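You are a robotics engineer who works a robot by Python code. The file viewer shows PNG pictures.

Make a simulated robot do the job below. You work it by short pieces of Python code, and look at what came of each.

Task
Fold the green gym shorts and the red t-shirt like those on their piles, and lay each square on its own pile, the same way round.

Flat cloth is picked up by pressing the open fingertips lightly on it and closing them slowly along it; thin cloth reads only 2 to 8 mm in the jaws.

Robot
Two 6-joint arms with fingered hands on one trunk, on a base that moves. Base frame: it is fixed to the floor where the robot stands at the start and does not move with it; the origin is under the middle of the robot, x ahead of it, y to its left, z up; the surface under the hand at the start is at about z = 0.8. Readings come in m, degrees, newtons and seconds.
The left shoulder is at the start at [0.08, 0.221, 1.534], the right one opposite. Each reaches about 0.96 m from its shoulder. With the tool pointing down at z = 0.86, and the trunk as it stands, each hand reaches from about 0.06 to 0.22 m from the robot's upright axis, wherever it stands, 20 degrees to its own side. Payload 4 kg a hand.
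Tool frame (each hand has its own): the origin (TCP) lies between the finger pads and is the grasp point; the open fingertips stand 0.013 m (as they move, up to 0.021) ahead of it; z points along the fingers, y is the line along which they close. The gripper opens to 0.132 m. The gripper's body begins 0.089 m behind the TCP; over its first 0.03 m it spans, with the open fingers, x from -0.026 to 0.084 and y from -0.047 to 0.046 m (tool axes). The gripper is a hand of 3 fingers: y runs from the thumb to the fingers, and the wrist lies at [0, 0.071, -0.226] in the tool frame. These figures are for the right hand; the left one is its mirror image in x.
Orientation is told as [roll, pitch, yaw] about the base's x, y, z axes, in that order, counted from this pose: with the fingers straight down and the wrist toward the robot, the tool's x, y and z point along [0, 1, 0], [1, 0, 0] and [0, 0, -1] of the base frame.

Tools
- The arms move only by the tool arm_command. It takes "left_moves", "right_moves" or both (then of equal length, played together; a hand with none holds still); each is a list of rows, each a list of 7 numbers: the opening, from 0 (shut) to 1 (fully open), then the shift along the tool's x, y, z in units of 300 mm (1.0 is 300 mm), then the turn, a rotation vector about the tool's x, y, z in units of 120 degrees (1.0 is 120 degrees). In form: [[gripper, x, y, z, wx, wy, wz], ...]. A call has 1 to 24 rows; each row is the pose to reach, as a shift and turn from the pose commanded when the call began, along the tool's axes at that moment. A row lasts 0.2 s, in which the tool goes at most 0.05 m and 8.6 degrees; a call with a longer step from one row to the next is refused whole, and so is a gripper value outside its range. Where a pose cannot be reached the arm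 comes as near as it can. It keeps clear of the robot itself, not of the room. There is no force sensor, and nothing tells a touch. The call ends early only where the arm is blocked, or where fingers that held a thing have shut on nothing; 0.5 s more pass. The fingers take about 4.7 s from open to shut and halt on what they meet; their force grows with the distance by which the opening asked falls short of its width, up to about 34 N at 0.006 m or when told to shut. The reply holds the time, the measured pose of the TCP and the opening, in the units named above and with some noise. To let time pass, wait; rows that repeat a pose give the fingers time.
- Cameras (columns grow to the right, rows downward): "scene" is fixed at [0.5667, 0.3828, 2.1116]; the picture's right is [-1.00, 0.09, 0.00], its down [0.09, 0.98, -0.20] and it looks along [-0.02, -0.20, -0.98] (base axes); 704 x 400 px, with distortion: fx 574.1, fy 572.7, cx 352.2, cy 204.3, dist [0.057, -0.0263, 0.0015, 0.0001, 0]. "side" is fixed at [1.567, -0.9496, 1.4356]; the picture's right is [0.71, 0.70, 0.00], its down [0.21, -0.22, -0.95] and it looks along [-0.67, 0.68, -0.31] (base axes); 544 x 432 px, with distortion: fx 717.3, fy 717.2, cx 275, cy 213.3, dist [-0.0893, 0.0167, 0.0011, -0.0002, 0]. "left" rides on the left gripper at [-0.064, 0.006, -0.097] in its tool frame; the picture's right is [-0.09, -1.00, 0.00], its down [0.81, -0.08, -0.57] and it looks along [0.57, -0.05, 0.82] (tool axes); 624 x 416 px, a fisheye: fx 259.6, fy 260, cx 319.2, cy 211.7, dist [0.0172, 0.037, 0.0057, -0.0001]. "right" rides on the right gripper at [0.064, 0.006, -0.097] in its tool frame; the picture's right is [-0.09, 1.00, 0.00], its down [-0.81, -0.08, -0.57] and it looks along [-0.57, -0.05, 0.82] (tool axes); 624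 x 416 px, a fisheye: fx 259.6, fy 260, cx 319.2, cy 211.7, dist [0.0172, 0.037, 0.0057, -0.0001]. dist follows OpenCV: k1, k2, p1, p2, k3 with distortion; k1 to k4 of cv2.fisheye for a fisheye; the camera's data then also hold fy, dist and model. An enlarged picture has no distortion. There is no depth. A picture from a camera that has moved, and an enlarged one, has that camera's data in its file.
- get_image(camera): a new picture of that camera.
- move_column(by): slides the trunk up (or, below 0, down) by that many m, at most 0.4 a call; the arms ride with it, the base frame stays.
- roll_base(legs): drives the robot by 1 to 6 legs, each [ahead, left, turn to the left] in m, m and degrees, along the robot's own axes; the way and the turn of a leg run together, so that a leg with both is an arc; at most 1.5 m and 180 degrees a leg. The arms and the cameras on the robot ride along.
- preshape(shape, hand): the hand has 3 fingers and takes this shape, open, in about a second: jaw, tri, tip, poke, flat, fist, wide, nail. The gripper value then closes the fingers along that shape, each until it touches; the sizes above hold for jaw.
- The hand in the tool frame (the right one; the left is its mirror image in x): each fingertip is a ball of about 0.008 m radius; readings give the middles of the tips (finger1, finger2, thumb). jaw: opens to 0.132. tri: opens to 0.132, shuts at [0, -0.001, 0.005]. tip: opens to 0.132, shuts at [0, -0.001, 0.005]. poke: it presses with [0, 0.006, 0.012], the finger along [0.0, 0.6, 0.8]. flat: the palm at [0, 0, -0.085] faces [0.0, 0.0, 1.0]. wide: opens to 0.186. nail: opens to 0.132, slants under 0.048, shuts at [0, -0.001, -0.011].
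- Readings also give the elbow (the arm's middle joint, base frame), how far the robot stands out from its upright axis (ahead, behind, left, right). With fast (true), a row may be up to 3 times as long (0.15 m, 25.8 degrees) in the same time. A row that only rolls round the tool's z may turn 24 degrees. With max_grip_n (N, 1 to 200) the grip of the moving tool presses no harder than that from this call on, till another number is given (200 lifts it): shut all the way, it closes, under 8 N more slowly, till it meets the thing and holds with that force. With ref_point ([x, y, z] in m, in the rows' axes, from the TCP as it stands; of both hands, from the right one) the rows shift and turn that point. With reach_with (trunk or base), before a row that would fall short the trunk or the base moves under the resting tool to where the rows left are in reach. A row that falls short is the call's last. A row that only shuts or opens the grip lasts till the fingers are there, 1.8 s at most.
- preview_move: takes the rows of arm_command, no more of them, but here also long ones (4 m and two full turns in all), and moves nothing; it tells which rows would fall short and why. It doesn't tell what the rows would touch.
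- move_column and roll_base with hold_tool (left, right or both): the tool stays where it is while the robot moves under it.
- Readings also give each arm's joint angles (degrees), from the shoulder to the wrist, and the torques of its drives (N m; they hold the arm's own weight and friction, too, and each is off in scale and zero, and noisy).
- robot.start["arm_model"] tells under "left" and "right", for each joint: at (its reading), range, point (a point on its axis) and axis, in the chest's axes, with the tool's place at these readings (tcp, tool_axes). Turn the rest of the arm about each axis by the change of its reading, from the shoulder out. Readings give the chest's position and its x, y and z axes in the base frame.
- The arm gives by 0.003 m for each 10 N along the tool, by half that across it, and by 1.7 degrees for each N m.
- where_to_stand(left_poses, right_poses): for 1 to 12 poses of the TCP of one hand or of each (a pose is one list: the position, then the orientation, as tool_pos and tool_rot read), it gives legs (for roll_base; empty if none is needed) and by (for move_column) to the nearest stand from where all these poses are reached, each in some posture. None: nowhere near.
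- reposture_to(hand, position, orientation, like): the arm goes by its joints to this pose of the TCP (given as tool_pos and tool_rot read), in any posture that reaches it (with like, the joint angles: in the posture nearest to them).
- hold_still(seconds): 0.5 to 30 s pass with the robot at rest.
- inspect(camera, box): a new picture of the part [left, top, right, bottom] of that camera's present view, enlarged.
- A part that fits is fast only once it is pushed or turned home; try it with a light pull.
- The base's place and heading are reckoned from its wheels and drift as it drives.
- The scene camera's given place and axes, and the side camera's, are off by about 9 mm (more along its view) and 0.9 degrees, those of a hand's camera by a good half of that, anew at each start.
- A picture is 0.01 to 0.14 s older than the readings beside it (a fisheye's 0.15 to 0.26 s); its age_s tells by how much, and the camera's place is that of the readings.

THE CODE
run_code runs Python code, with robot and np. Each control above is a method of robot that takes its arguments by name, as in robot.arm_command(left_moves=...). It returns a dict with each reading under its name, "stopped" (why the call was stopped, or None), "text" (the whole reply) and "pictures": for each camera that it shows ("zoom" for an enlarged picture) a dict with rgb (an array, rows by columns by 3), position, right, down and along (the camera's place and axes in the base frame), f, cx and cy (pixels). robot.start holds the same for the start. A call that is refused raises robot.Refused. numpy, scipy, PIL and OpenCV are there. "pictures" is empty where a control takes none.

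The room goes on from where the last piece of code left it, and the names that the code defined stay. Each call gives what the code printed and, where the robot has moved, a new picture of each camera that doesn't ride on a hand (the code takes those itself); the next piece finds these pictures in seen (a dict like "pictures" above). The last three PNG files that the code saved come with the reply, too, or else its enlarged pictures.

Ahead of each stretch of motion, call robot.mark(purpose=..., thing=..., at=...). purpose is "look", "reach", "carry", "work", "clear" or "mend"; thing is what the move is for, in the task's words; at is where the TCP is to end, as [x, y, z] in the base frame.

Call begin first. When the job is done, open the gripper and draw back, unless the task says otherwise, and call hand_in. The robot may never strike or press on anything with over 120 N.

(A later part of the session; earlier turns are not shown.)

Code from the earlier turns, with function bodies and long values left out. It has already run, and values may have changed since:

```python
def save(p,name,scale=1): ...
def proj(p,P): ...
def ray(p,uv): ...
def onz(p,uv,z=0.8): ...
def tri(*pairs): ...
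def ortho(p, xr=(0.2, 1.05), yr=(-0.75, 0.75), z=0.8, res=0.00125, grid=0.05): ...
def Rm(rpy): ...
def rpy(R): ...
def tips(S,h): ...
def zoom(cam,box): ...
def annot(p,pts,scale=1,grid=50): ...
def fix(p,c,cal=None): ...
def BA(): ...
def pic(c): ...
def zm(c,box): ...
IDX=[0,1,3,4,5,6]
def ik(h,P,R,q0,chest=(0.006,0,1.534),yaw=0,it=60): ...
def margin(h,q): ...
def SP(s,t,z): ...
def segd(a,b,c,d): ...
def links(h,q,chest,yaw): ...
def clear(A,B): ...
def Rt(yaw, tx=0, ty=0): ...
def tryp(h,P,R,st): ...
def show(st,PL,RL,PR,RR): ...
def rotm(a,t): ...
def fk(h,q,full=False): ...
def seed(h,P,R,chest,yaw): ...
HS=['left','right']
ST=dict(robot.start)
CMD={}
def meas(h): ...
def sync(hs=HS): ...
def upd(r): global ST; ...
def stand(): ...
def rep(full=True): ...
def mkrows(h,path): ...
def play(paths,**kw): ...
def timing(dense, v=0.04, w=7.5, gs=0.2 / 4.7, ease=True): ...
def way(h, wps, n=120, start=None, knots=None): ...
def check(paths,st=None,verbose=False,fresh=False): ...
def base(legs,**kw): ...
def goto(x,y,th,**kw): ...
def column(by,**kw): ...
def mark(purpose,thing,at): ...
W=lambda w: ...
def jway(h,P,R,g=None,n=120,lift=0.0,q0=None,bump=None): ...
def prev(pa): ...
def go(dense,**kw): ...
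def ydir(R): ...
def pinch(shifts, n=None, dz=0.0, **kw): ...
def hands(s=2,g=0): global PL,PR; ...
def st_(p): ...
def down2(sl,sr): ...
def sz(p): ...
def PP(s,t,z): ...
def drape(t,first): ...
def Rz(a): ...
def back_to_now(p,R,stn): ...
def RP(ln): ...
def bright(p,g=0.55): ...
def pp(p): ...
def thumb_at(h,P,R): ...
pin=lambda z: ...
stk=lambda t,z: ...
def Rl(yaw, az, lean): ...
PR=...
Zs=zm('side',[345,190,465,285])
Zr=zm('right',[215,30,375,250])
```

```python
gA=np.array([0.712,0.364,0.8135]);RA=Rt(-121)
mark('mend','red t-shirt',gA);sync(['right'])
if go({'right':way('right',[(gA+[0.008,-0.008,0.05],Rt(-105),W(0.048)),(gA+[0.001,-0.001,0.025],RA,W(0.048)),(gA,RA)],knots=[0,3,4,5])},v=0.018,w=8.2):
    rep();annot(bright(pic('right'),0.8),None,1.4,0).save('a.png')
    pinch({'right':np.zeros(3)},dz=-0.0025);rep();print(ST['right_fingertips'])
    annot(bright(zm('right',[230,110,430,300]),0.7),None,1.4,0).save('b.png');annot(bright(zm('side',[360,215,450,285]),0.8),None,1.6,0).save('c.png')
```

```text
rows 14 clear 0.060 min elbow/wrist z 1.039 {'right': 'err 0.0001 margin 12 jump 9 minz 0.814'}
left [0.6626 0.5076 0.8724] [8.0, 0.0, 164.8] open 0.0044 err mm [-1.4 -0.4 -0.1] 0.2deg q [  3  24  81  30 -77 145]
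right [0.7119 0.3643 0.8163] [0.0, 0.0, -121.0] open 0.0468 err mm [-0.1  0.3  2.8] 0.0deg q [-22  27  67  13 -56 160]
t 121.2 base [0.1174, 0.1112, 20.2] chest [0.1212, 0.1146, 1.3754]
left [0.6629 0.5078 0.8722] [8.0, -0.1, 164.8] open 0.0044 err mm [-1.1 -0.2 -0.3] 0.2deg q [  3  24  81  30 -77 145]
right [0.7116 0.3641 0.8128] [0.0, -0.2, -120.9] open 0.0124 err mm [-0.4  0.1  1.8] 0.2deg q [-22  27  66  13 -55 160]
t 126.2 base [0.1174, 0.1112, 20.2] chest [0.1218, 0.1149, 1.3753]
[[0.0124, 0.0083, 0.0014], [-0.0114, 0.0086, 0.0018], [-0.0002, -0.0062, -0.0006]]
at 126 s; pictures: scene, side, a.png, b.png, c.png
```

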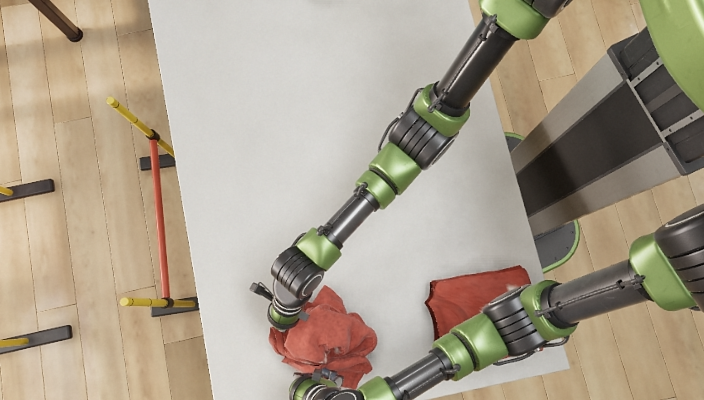

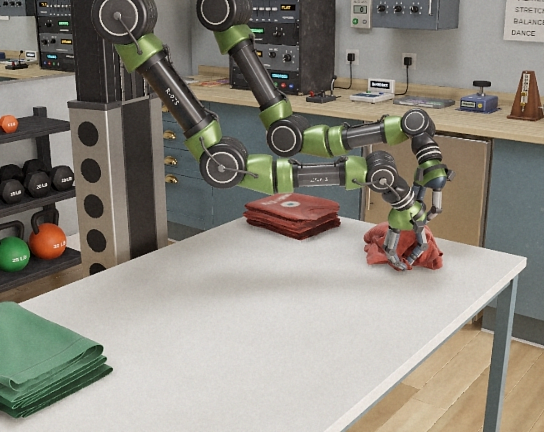

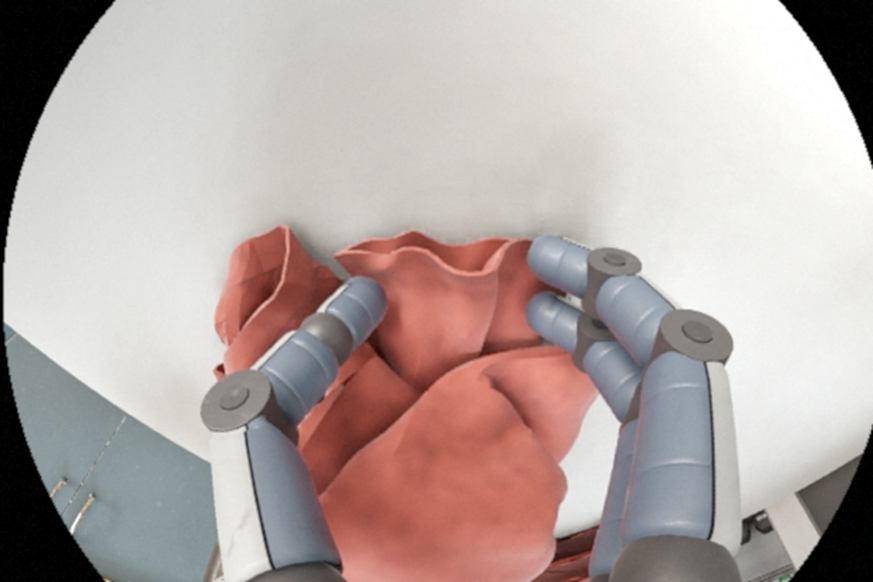

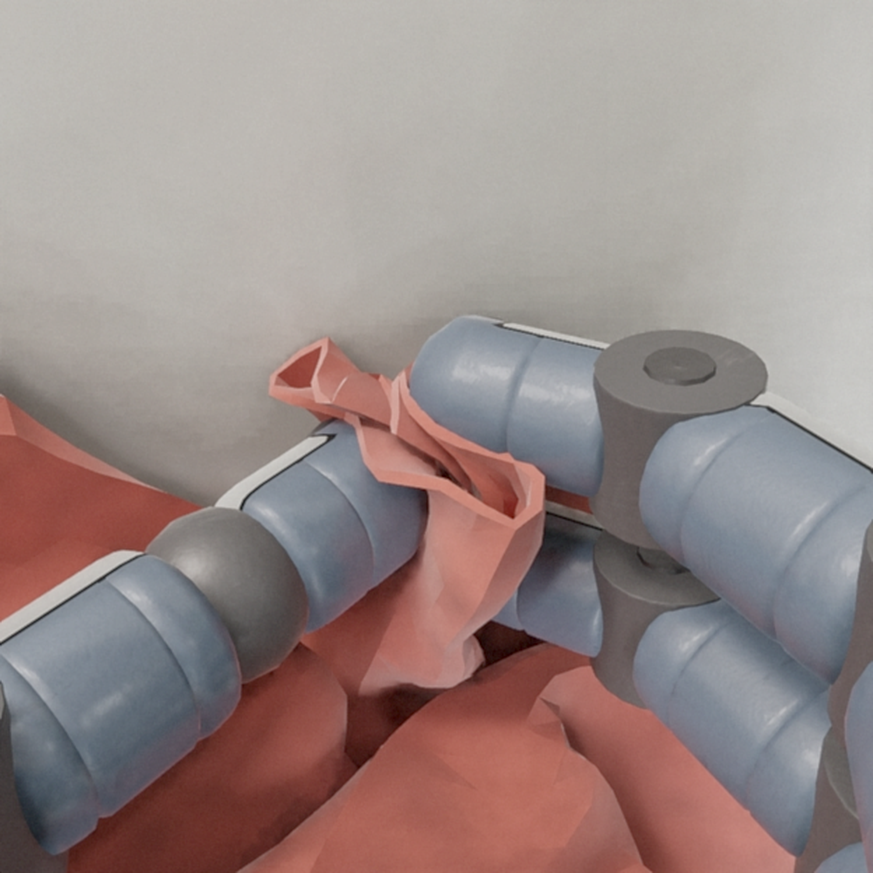

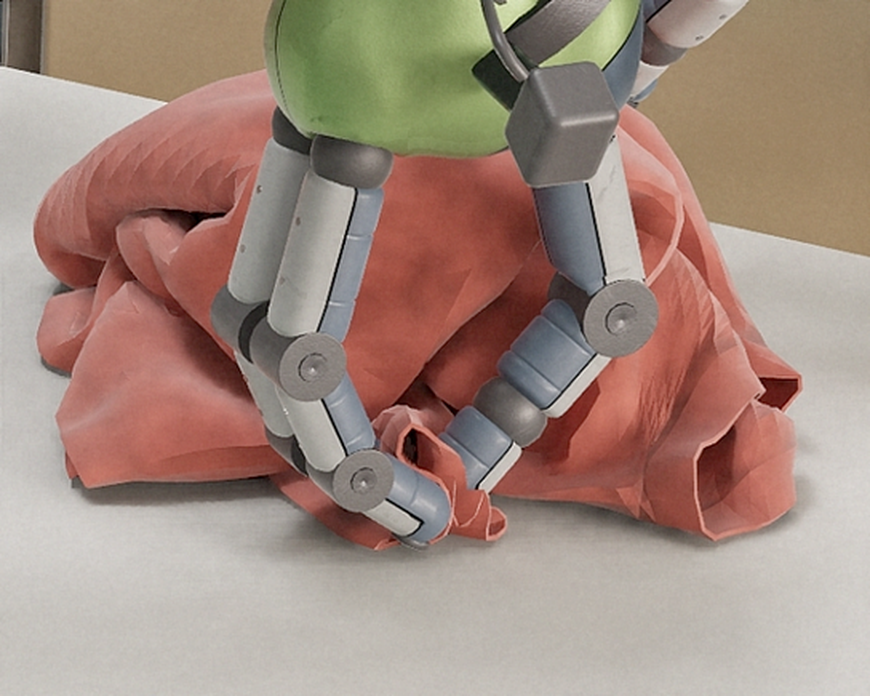

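```python
mark('work','red t-shirt',[0.66,0.5,1.17])
if go({'left':way('left',[([0.662,0.505,0.90],Rt(160,0,0)),([0.66,0.49,0.99],Rl(135,20,15))]),'right':way('right',[([0.722,0.325,0.865],Rt(-112)),([0.745,0.215,0.96],Rl(-90,20,20))])},v=0.022):
    rep();column(0.19);rep();hands(1.4,0)
```

```text
rows 12 clear 0.064 min elbow/wrist z 1.023 {'left': 'err 0.0002 margin 25 jump 5 minz 0.875', 'right': 'err 0.0001 margin 16 jump 6 minz 0.820'}
left [0.6598 0.4897 0.989 ] [-13.5, 6.3, 134.1] open 0.0042 err mm [-0.2 -0.3 -1. ] 0.2deg q [  1  20 104  37 -91 120]
right [0.7448 0.2147 0.9592] [18.9, 6.5, -88.9] open 0.012 err mm [-0.2 -0.3 -0.8] 0.2deg q [ -4  14 107  34 -84 116]
t 129.1 base [0.1174, 0.1112, 20.2] chest [0.1221, 0.1144, 1.3753]
left [0.6596 0.4895 1.1785] [-13.5, 6.4, 134.1] open 0.0042 err mm [0. 0. 0.] 0.0deg q [  1  20 104  37 -91 120]
right [0.7447 0.2146 1.1485] [18.8, 6.4, -88.9] open 0.012 err mm [0. 0. 0.] 0.0deg q [ -4  14 107  34 -84 116]
t 131.9 base [0.1174, 0.1112, 20.2] chest [0.122, 0.1144, 1.5652]
at 132 s; pictures: scene, side, a.png, b.png
```

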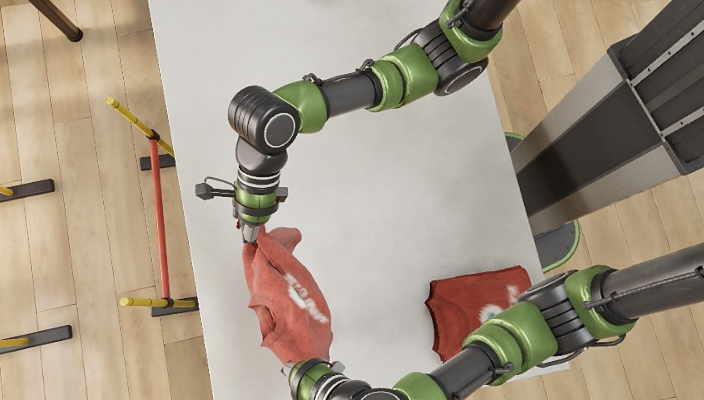

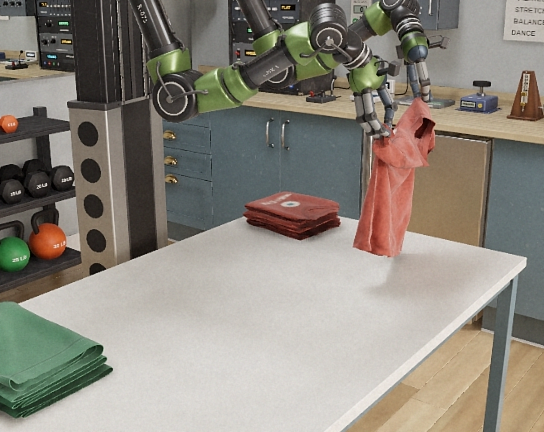

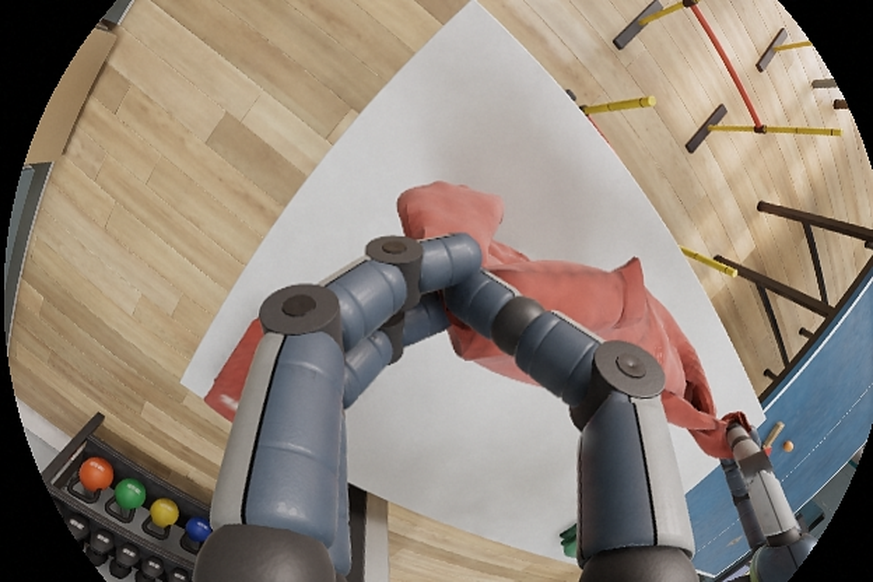

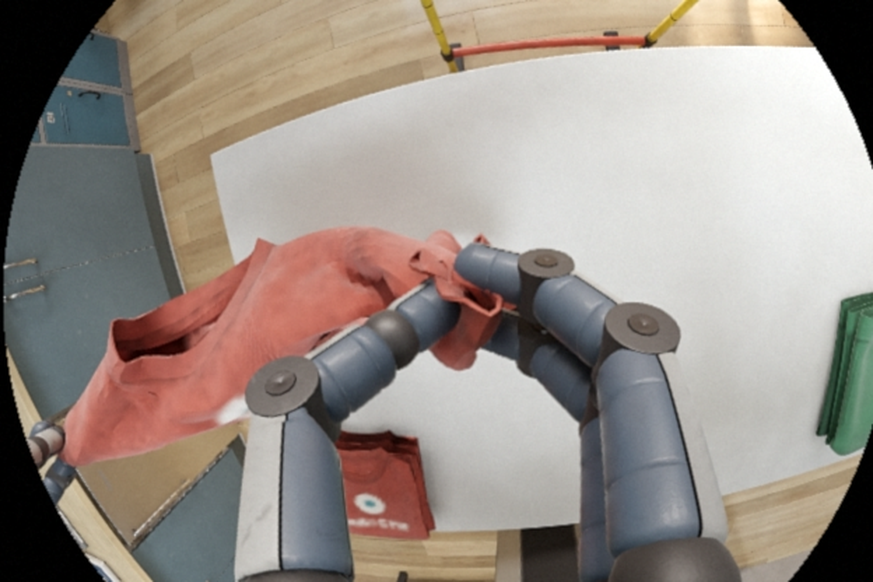

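```python
Zs=zm('side',[320,85,470,275]);annot(bright(Zs,0.85),None,2.6).save('a.png')
Zt=zm('scene',[215,215,375,375]);annot(bright(Zt,0.85),None,2.4).save('b.png')
annot(bright(zm('right',[20,130,380,380]),0.8),None,1.8,0).save('c.png')
```

```text
at 134 s; pictures: a.png, b.png, c.png
```

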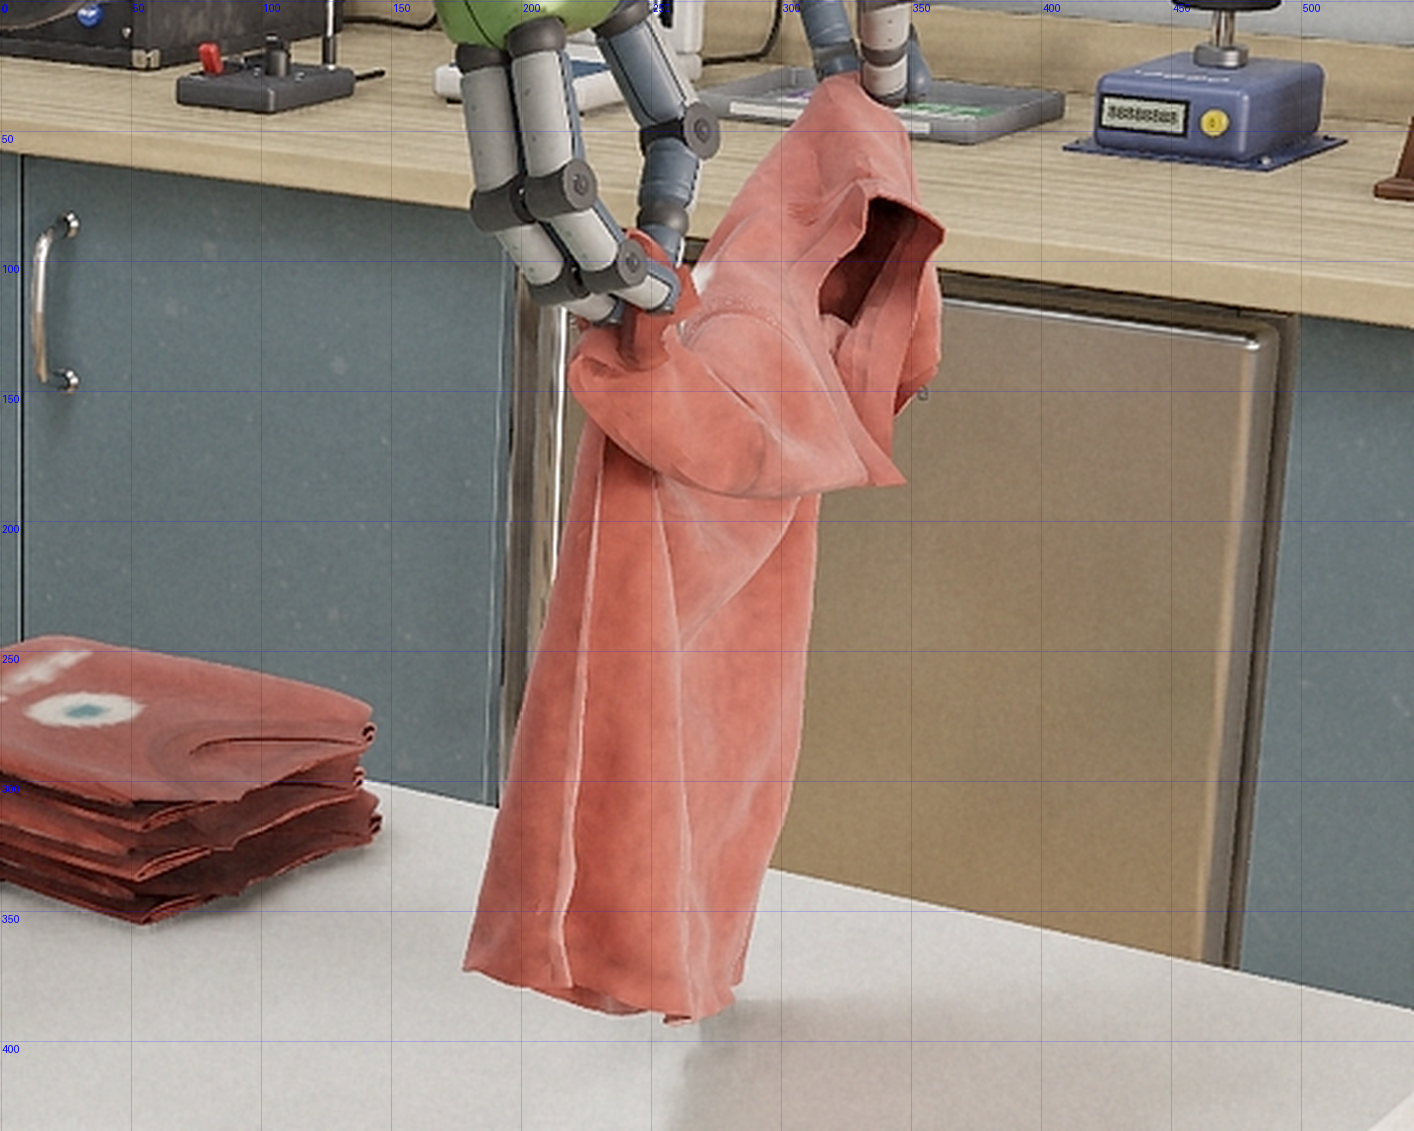

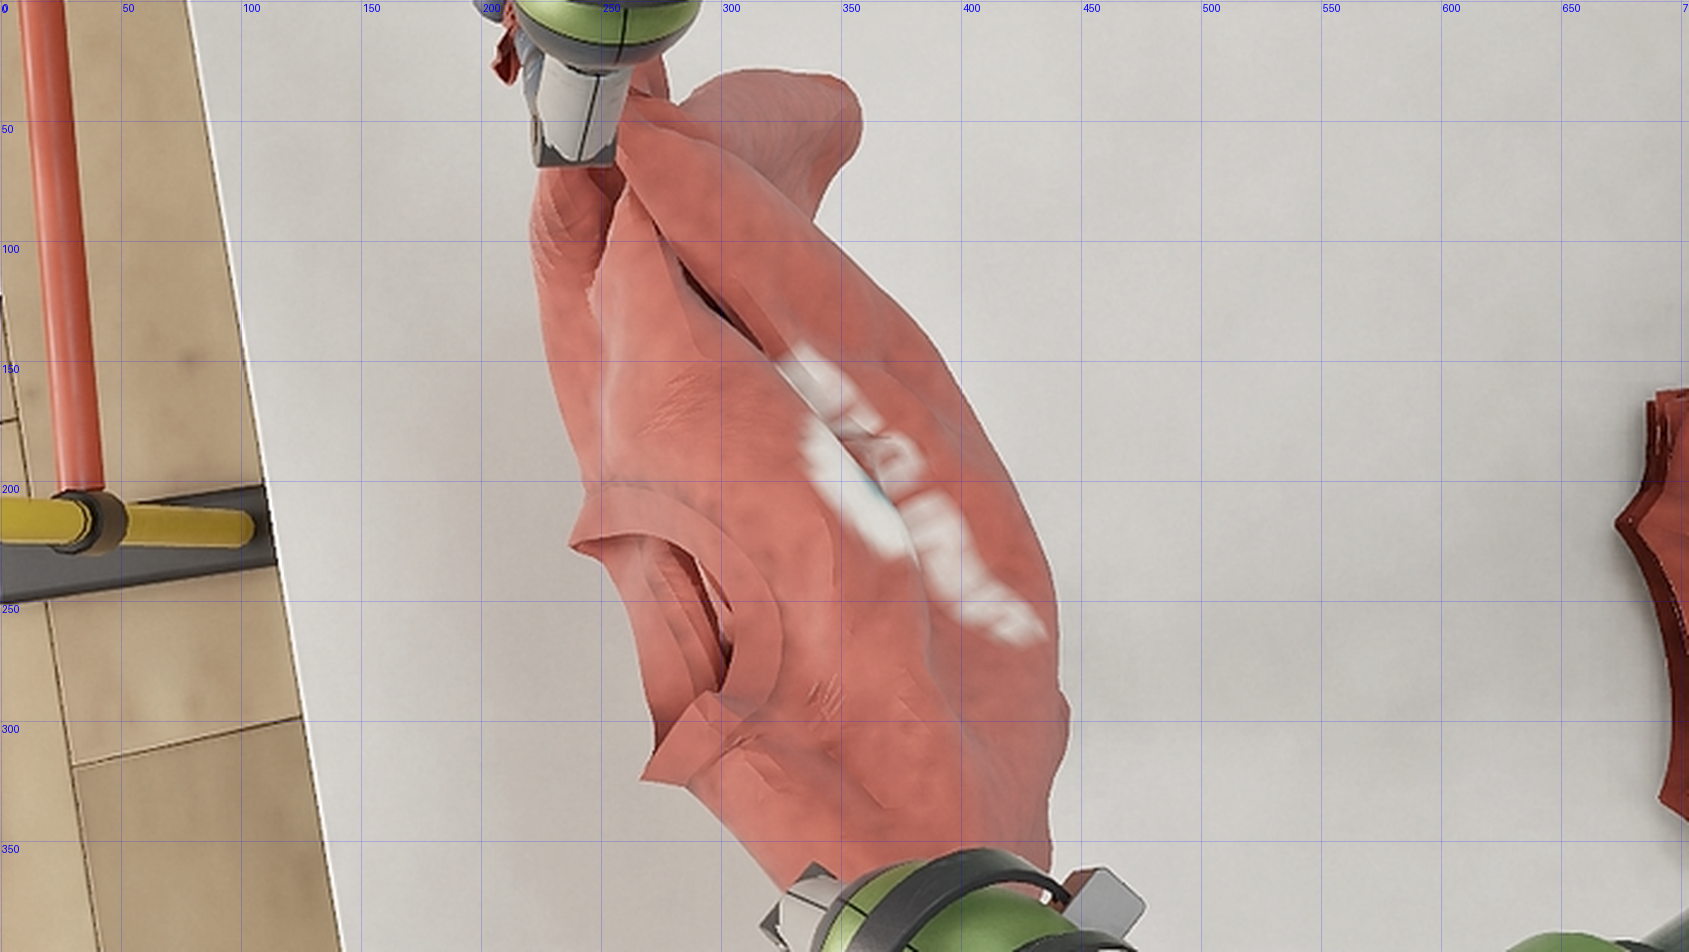

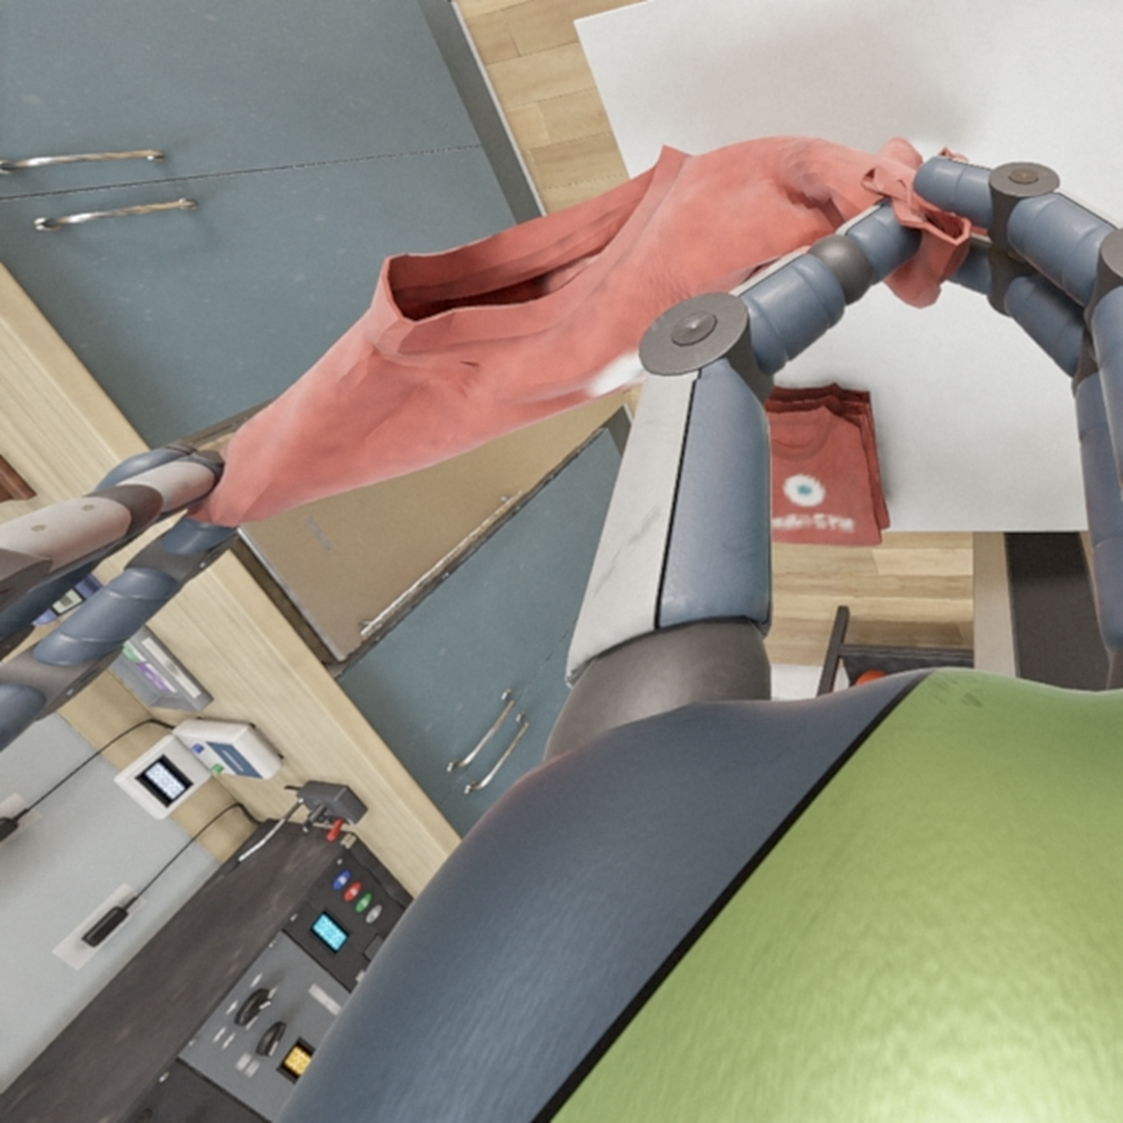

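```python
aT=np.radians(6.5);dT=np.array([np.cos(aT),np.sin(aT),0]);nT=np.array([-dT[1],dT[0],0])
def TP(s,t,z): return s*dT+t*nT+[0,0,z]
def tp(p): return np.round([p@dT,p@nT,p[2]],3)
def RT(yaw,tx=0,ty=0): return Rz(6.5)@Rt(yaw,tx,ty)
mark('work','red t-shirt',TP(0.76,0.11,1.22))
goto(0.007,-0.06,6.5);rep()
if go({'left':way('left',[(TP(0.76,0.115,1.225),RT(105,-10,30))]),'right':way('right',[(TP(0.76,-0.21,1.165),RT(-92,10,30))])},v=0.025):
    rep()
    Zs=zm('side',[130,40,400,340]);annot(bright(Zs,0.85),None,2.2).save('a.png')
    Zt=zm('scene',[170,0,330,260]);annot(bright(Zt,0.85),None,2).save('b.png')
    annot(bright(pic('left'),0.8),None,1.6,0).save('c.png')
```

```text
left [0.6212 0.1741 1.1785] [-13.6, 6.2, 120.1] open 0.0042 err mm [0. 0. 0.] 0.0deg q [  1  20 105  36 -91 120]
right [ 0.6378 -0.113   1.1489] [18.8, 6.6, -102.9] open 0.012 err mm [0. 0. 0.] 0.0deg q [ -4  14 107  34 -84 116]
t 136.0 base [0.0013, -0.062, 6.3] chest [0.0093, -0.0596, 1.5649]
rows 8 clear 0.185 min elbow/wrist z 1.215 {'left': 'err 0.0001 margin 25 jump 4 minz 1.182', 'right': 'err 0.0002 margin 32 jump 5 minz 1.150'}
left [0.7415 0.1997 1.2251] [-27.1, 16.9, 107.3] open 0.0042 err mm [-0.6 -0.6  0.1] 0.2deg q [  6  33  86  52 -82  98]
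right [ 0.7782 -0.1233  1.1655] [30.1, 10.5, -82.8] open 0.012 err mm [-0.7 -0.7  0.5] 0.2deg q [  3  32  77  52 -82  83]
t 138.2 base [0.0014, -0.0619, 6.3] chest [0.01, -0.0601, 1.5649]
at 140 s; pictures: scene, side, a.png, b.png, c.png
```

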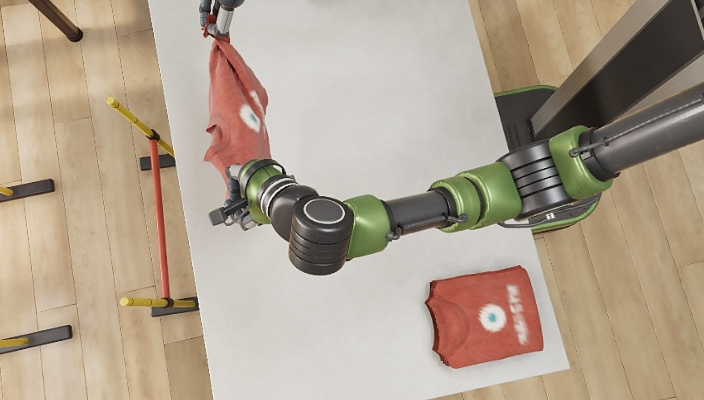

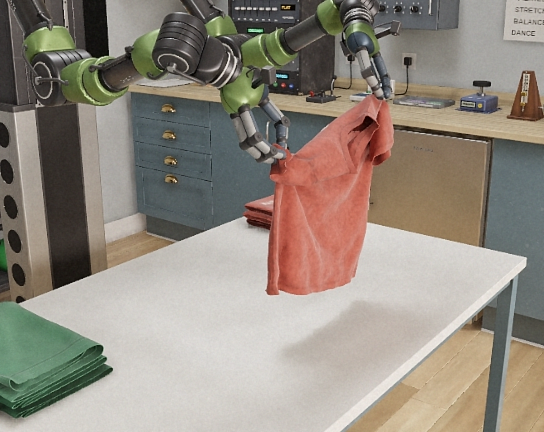

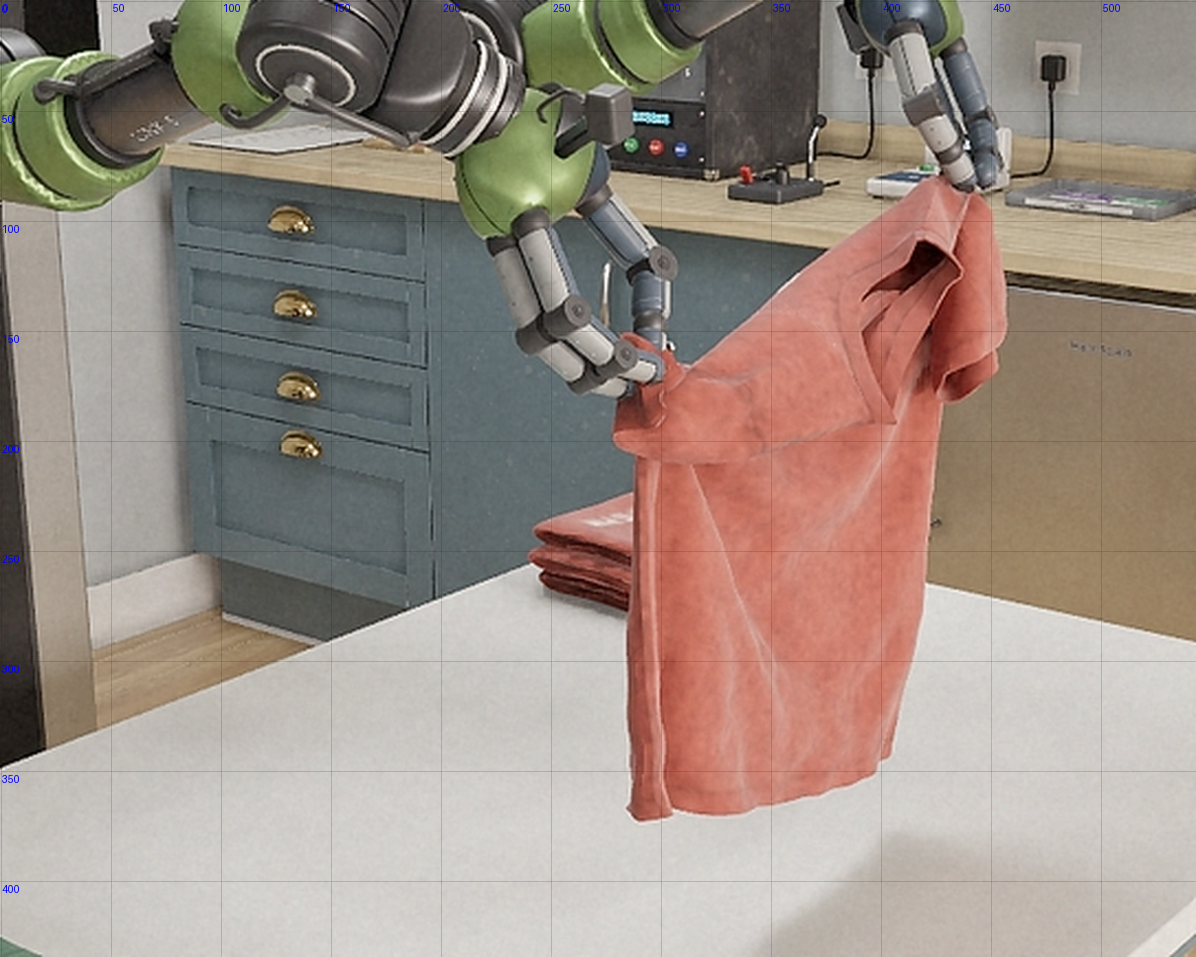

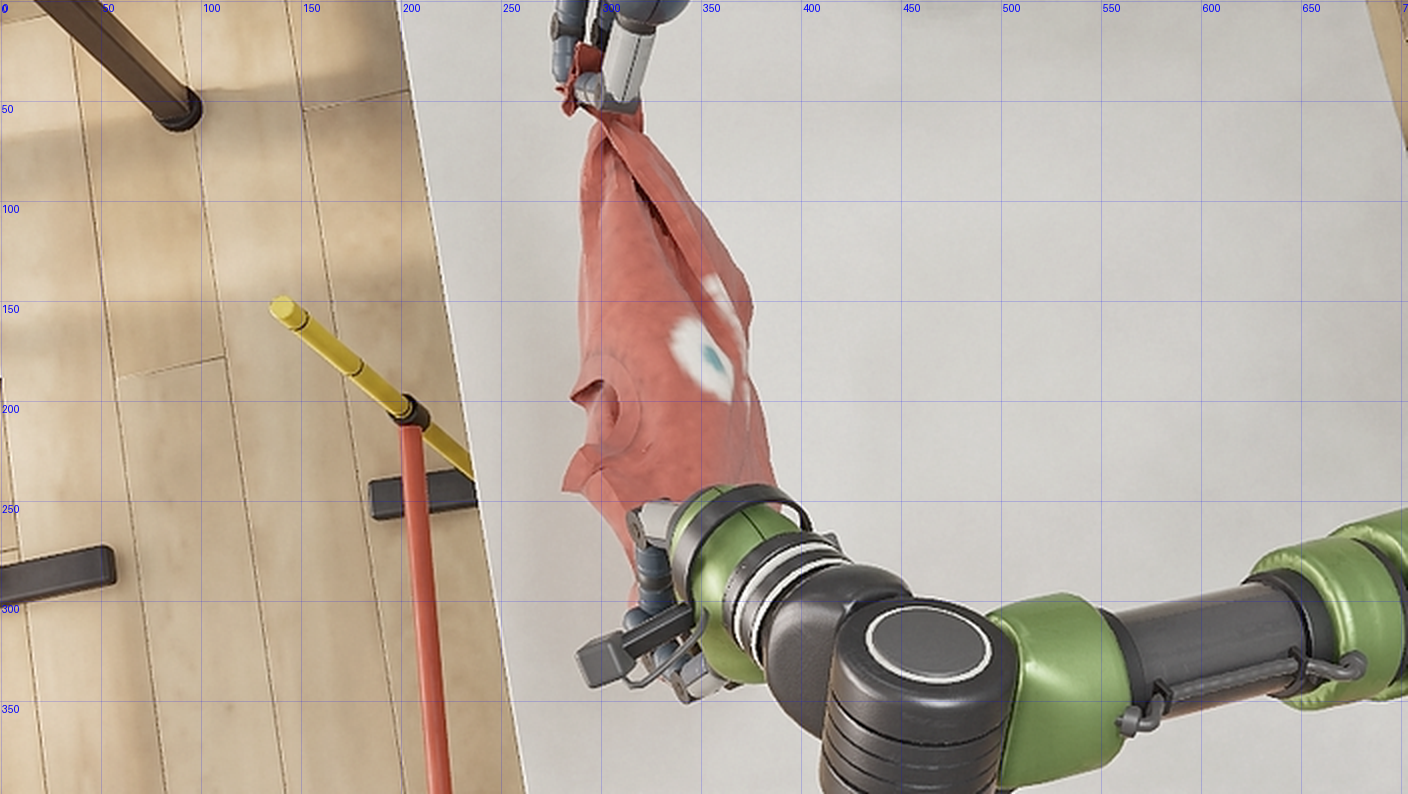

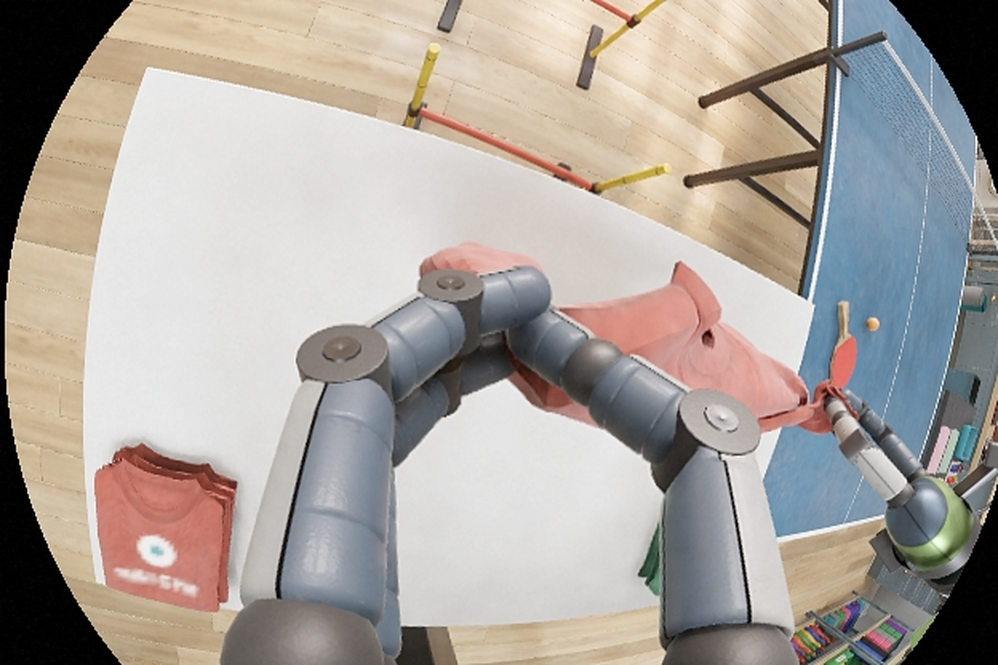

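```python
def ons(p,uv,s):
    o_,d_=ray(p,uv);return o_+d_*(s-o_@dT)/(d_@dT)
for uv in [(287,372),(305,369),(350,364),(404,342)]: print([tp(ons(Zs,uv,s)) for s in (0.72,0.75,0.78)])
Lp=[(0.755,1.165,34),(0.70,1.10,38),(0.55,0.965,44),(0.43,0.872,48),(0.365,0.838,50)]
Rp=[(0.76,1.105,34),(0.71,1.04,38),(0.575,0.91,44),(0.475,0.845,46),(0.425,0.835,46)]
dd={'left':way('left',[(TP(s,0.117,z),RT(100,-8,l)) for s,z,l in Lp],knots=[0,0.7,1.6,3.8,5.5,6.5]),'right':way('right',[(TP(s,-0.213,z),RT(-92,8,l)) for s,z,l in Rp],knots=[0,0.7,1.6,3.8,5.5,6.5])}
pa=timing(dd,v=0.03);print([round(float(np.linalg.norm(a[0]-b[0])),3) for a,b in zip(pa['left'],pa['right'])]);check(pa);print(prev(pa))
```

```text
[array([ 0.72 , -0.167,  0.883]), array([ 0.75 , -0.206,  0.906]), array([ 0.78 , -0.245,  0.928])]
[array([ 0.72 , -0.128,  0.873]), array([ 0.75 , -0.169,  0.896]), array([ 0.78 , -0.209,  0.919])]
[array([ 0.72 , -0.023,  0.843]), array([ 0.75 , -0.068,  0.867]), array([ 0.78 , -0.112,  0.891])]
[array([0.72 , 0.122, 0.828]), array([0.75 , 0.071, 0.852]), array([0.78 , 0.02 , 0.877])]
[0.332, 0.334, 0.336, 0.336, 0.336, 0.336, 0.336, 0.336, 0.336, 0.336, 0.336, 0.336, 0.335, 0.335, 0.335, 0.334, 0.334, 0.334, 0.334, 0.335, 0.335]
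rows 21 clear 0.251 min elbow/wrist z 0.963 {'left': 'err 0.0000 margin 35 jump 6 minz 0.838', 'right': 'err 0.0001 margin 35 jump 5 minz 0.835'}
True
at 141 s; pictures: scene, side
```

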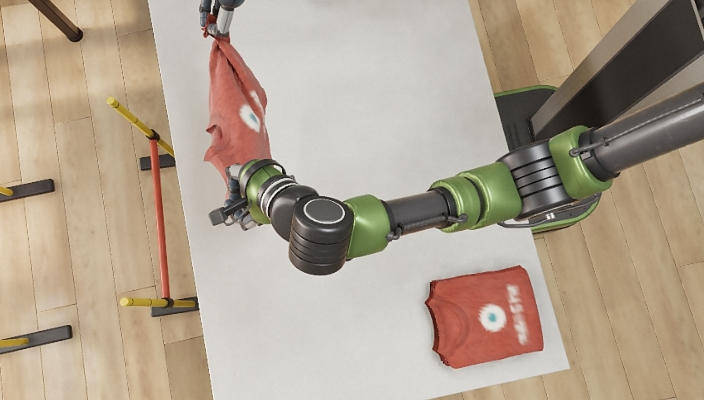

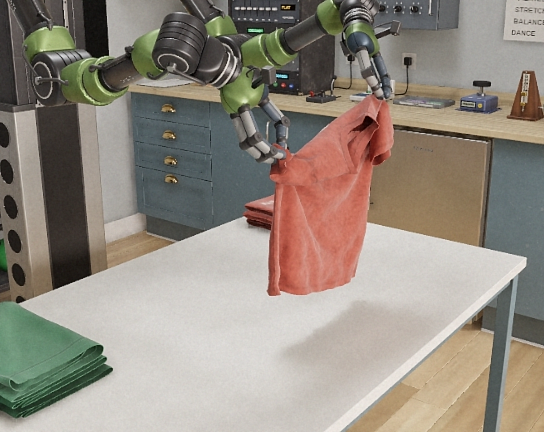

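```python
Lp=[(0.755,1.175,34),(0.70,1.11,38),(0.55,0.975,44),(0.43,0.878,48),(0.355,0.838,50)]
Rp=[(0.76,1.08,34),(0.71,1.012,38),(0.575,0.88,44),(0.508,0.838,46),(0.452,0.835,46)]
kn=[0,0.8,1.7,3.9,5.6,6.7]
dd={'left':way('left',[(TP(s,0.115,z),RT(100,-8,l)) for s,z,l in Lp],knots=kn),'right':way('right',[(TP(s,-0.207,z),RT(-92,8,l)) for s,z,l in Rp],knots=kn)}
# keep the span between the hands constant
dd['right']=[(b[0]+nT*((a[0]-b[0])@nT-np.sqrt(max((0.331+0.004*min(1,i/15))**2-np.sum((a[0]-b[0])**2)+((a[0]-b[0])@nT)**2,0))),b[1],b[2]) for i,(a,b) in enumerate(zip(dd['left'],dd['right']))]
mark('work','red t-shirt',TP(0.355,0.115,0.838))
if go(dd,v=0.028):
    rep()
    def top(z=0.805,name='a.png',res=0.0006,xr=(0.25,0.85),yr=(-0.3,0.36)):
        cs=proj(pic('scene'),np.array([[x,y,z] for x in xr for y in yr]));b=[max(0,cs[:,0].min()),max(0,cs[:,1].min()),min(704,cs[:,0].max()),min(400,cs[:,1].max())]
        Z=zm('scene',b);ortho(bright(Z,0.9),xr=xr,yr=yr,res=res,z=z).save(name);return Z
    top();Zs=zm('side',[70,190,400,380]);annot(bright(Zs,0.85),None,2.6,0).save('b.png')
```

```text
rows 24 clear 0.248 min elbow/wrist z 0.963 {'left': 'err 0.0000 margin 35 jump 6 minz 0.838', 'right': 'err 0.0002 margin 35 jump 4 minz 0.835'}
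left hand would fall short: row 23, 24 (row 23: the arm would meet the robot's body; short by 0.006 m and 0.0 degrees; no clear posture reaches the last pose from here; it does with the base 0.1 m ahead and 0.0 to the left; it does with the tool turned by [-9.0, -4.0, -11.0] degrees about the base axes; with reach_with the robot looks for a place from which the rows are in reach)
left fingertips at the last pose, as now bent (base frame): [[0.348, 0.159, 0.845], [0.333, 0.158, 0.825], [0.34, 0.151, 0.839]]
right fingertips at the last pose, as now bent (base frame): [[0.483, -0.16, 0.842], [0.466, -0.16, 0.824], [0.471, -0.147, 0.836]]
at 141 s; pictures: scene, side
```

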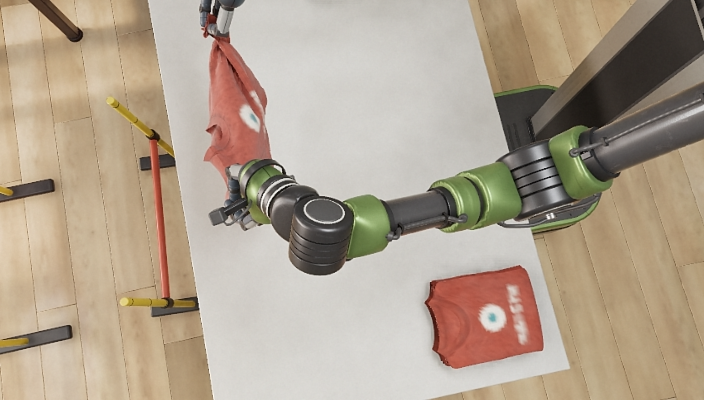

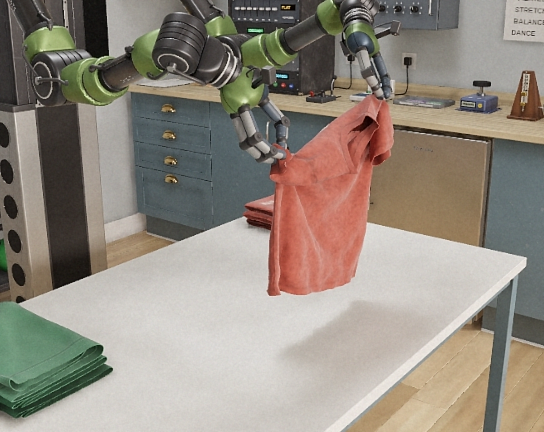

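```python
Lp=[(0.765,1.175,32),(0.715,1.11,34),(0.565,0.975,38),(0.445,0.878,38),(0.372,0.838,36)]
Rp=[(0.77,1.08,32),(0.725,1.012,34),(0.59,0.88,38),(0.523,0.838,38),(0.469,0.835,38)]
dd={'left':way('left',[(TP(s,0.115,z),RT(96,0,l)) for s,z,l in Lp],knots=kn),'right':way('right',[(TP(s,-0.207,z),RT(-92,4,l)) for s,z,l in Rp],knots=kn)}
def span(dd,L0,L1,ramp=15):
    dd['right']=[(b[0]+nT*((a[0]-b[0])@nT-np.sqrt(max((L0+(L1-L0)*min(1,i/ramp))**2-np.sum((a[0]-b[0])**2)+((a[0]-b[0])@nT)**2,0))),b[1],b[2]) for i,(a,b) in enumerate(zip(dd['left'],dd['right']))];return dd
def top(z=0.805,name='a.png',res=0.0006,xr=(0.25,0.85),yr=(-0.3,0.36)):
    cs=proj(pic('scene'),np.array([[x,y,z] for x in xr for y in yr]));b=[max(0,cs[:,0].min()),max(0,cs[:,1].min()),min(704,cs[:,0].max()),min(400,cs[:,1].max())]
    Z=zm('scene',b);ortho(bright(Z,0.9),xr=xr,yr=yr,res=res,z=z).save(name);return Z
mark('work','red t-shirt',TP(0.372,0.115,0.838))
if go(span(dd,0.331,0.335),v=0.028):
    rep();top();Zs=zm('side',[70,190,400,380]);annot(bright(Zs,0.85),None,2.6,0).save('b.png')
```

```text
rows 24 clear 0.231 min elbow/wrist z 1.006 {'left': 'err 0.0001 margin 34 jump 4 minz 0.838', 'right': 'err 0.0002 margin 35 jump 4 minz 0.835'}
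left [0.3551 0.156  0.8386] [-35.8, 3.5, 101.5] open 0.0042 err mm [-1.5 -0.4  0.6] 0.1deg q [ 10 -26  88  65 -52  34]
right [ 0.4884 -0.1514  0.8353] [37.9, 5.1, -83.7] open 0.012 err mm [-0.9 -0.2  0.3] 0.2deg q [  2 -12  76  67 -50  35]
t 146.3 base [0.0014, -0.0619, 6.3] chest [0.0051, -0.0609, 1.5649]
at 146 s; pictures: scene, side, a.png, b.png
```

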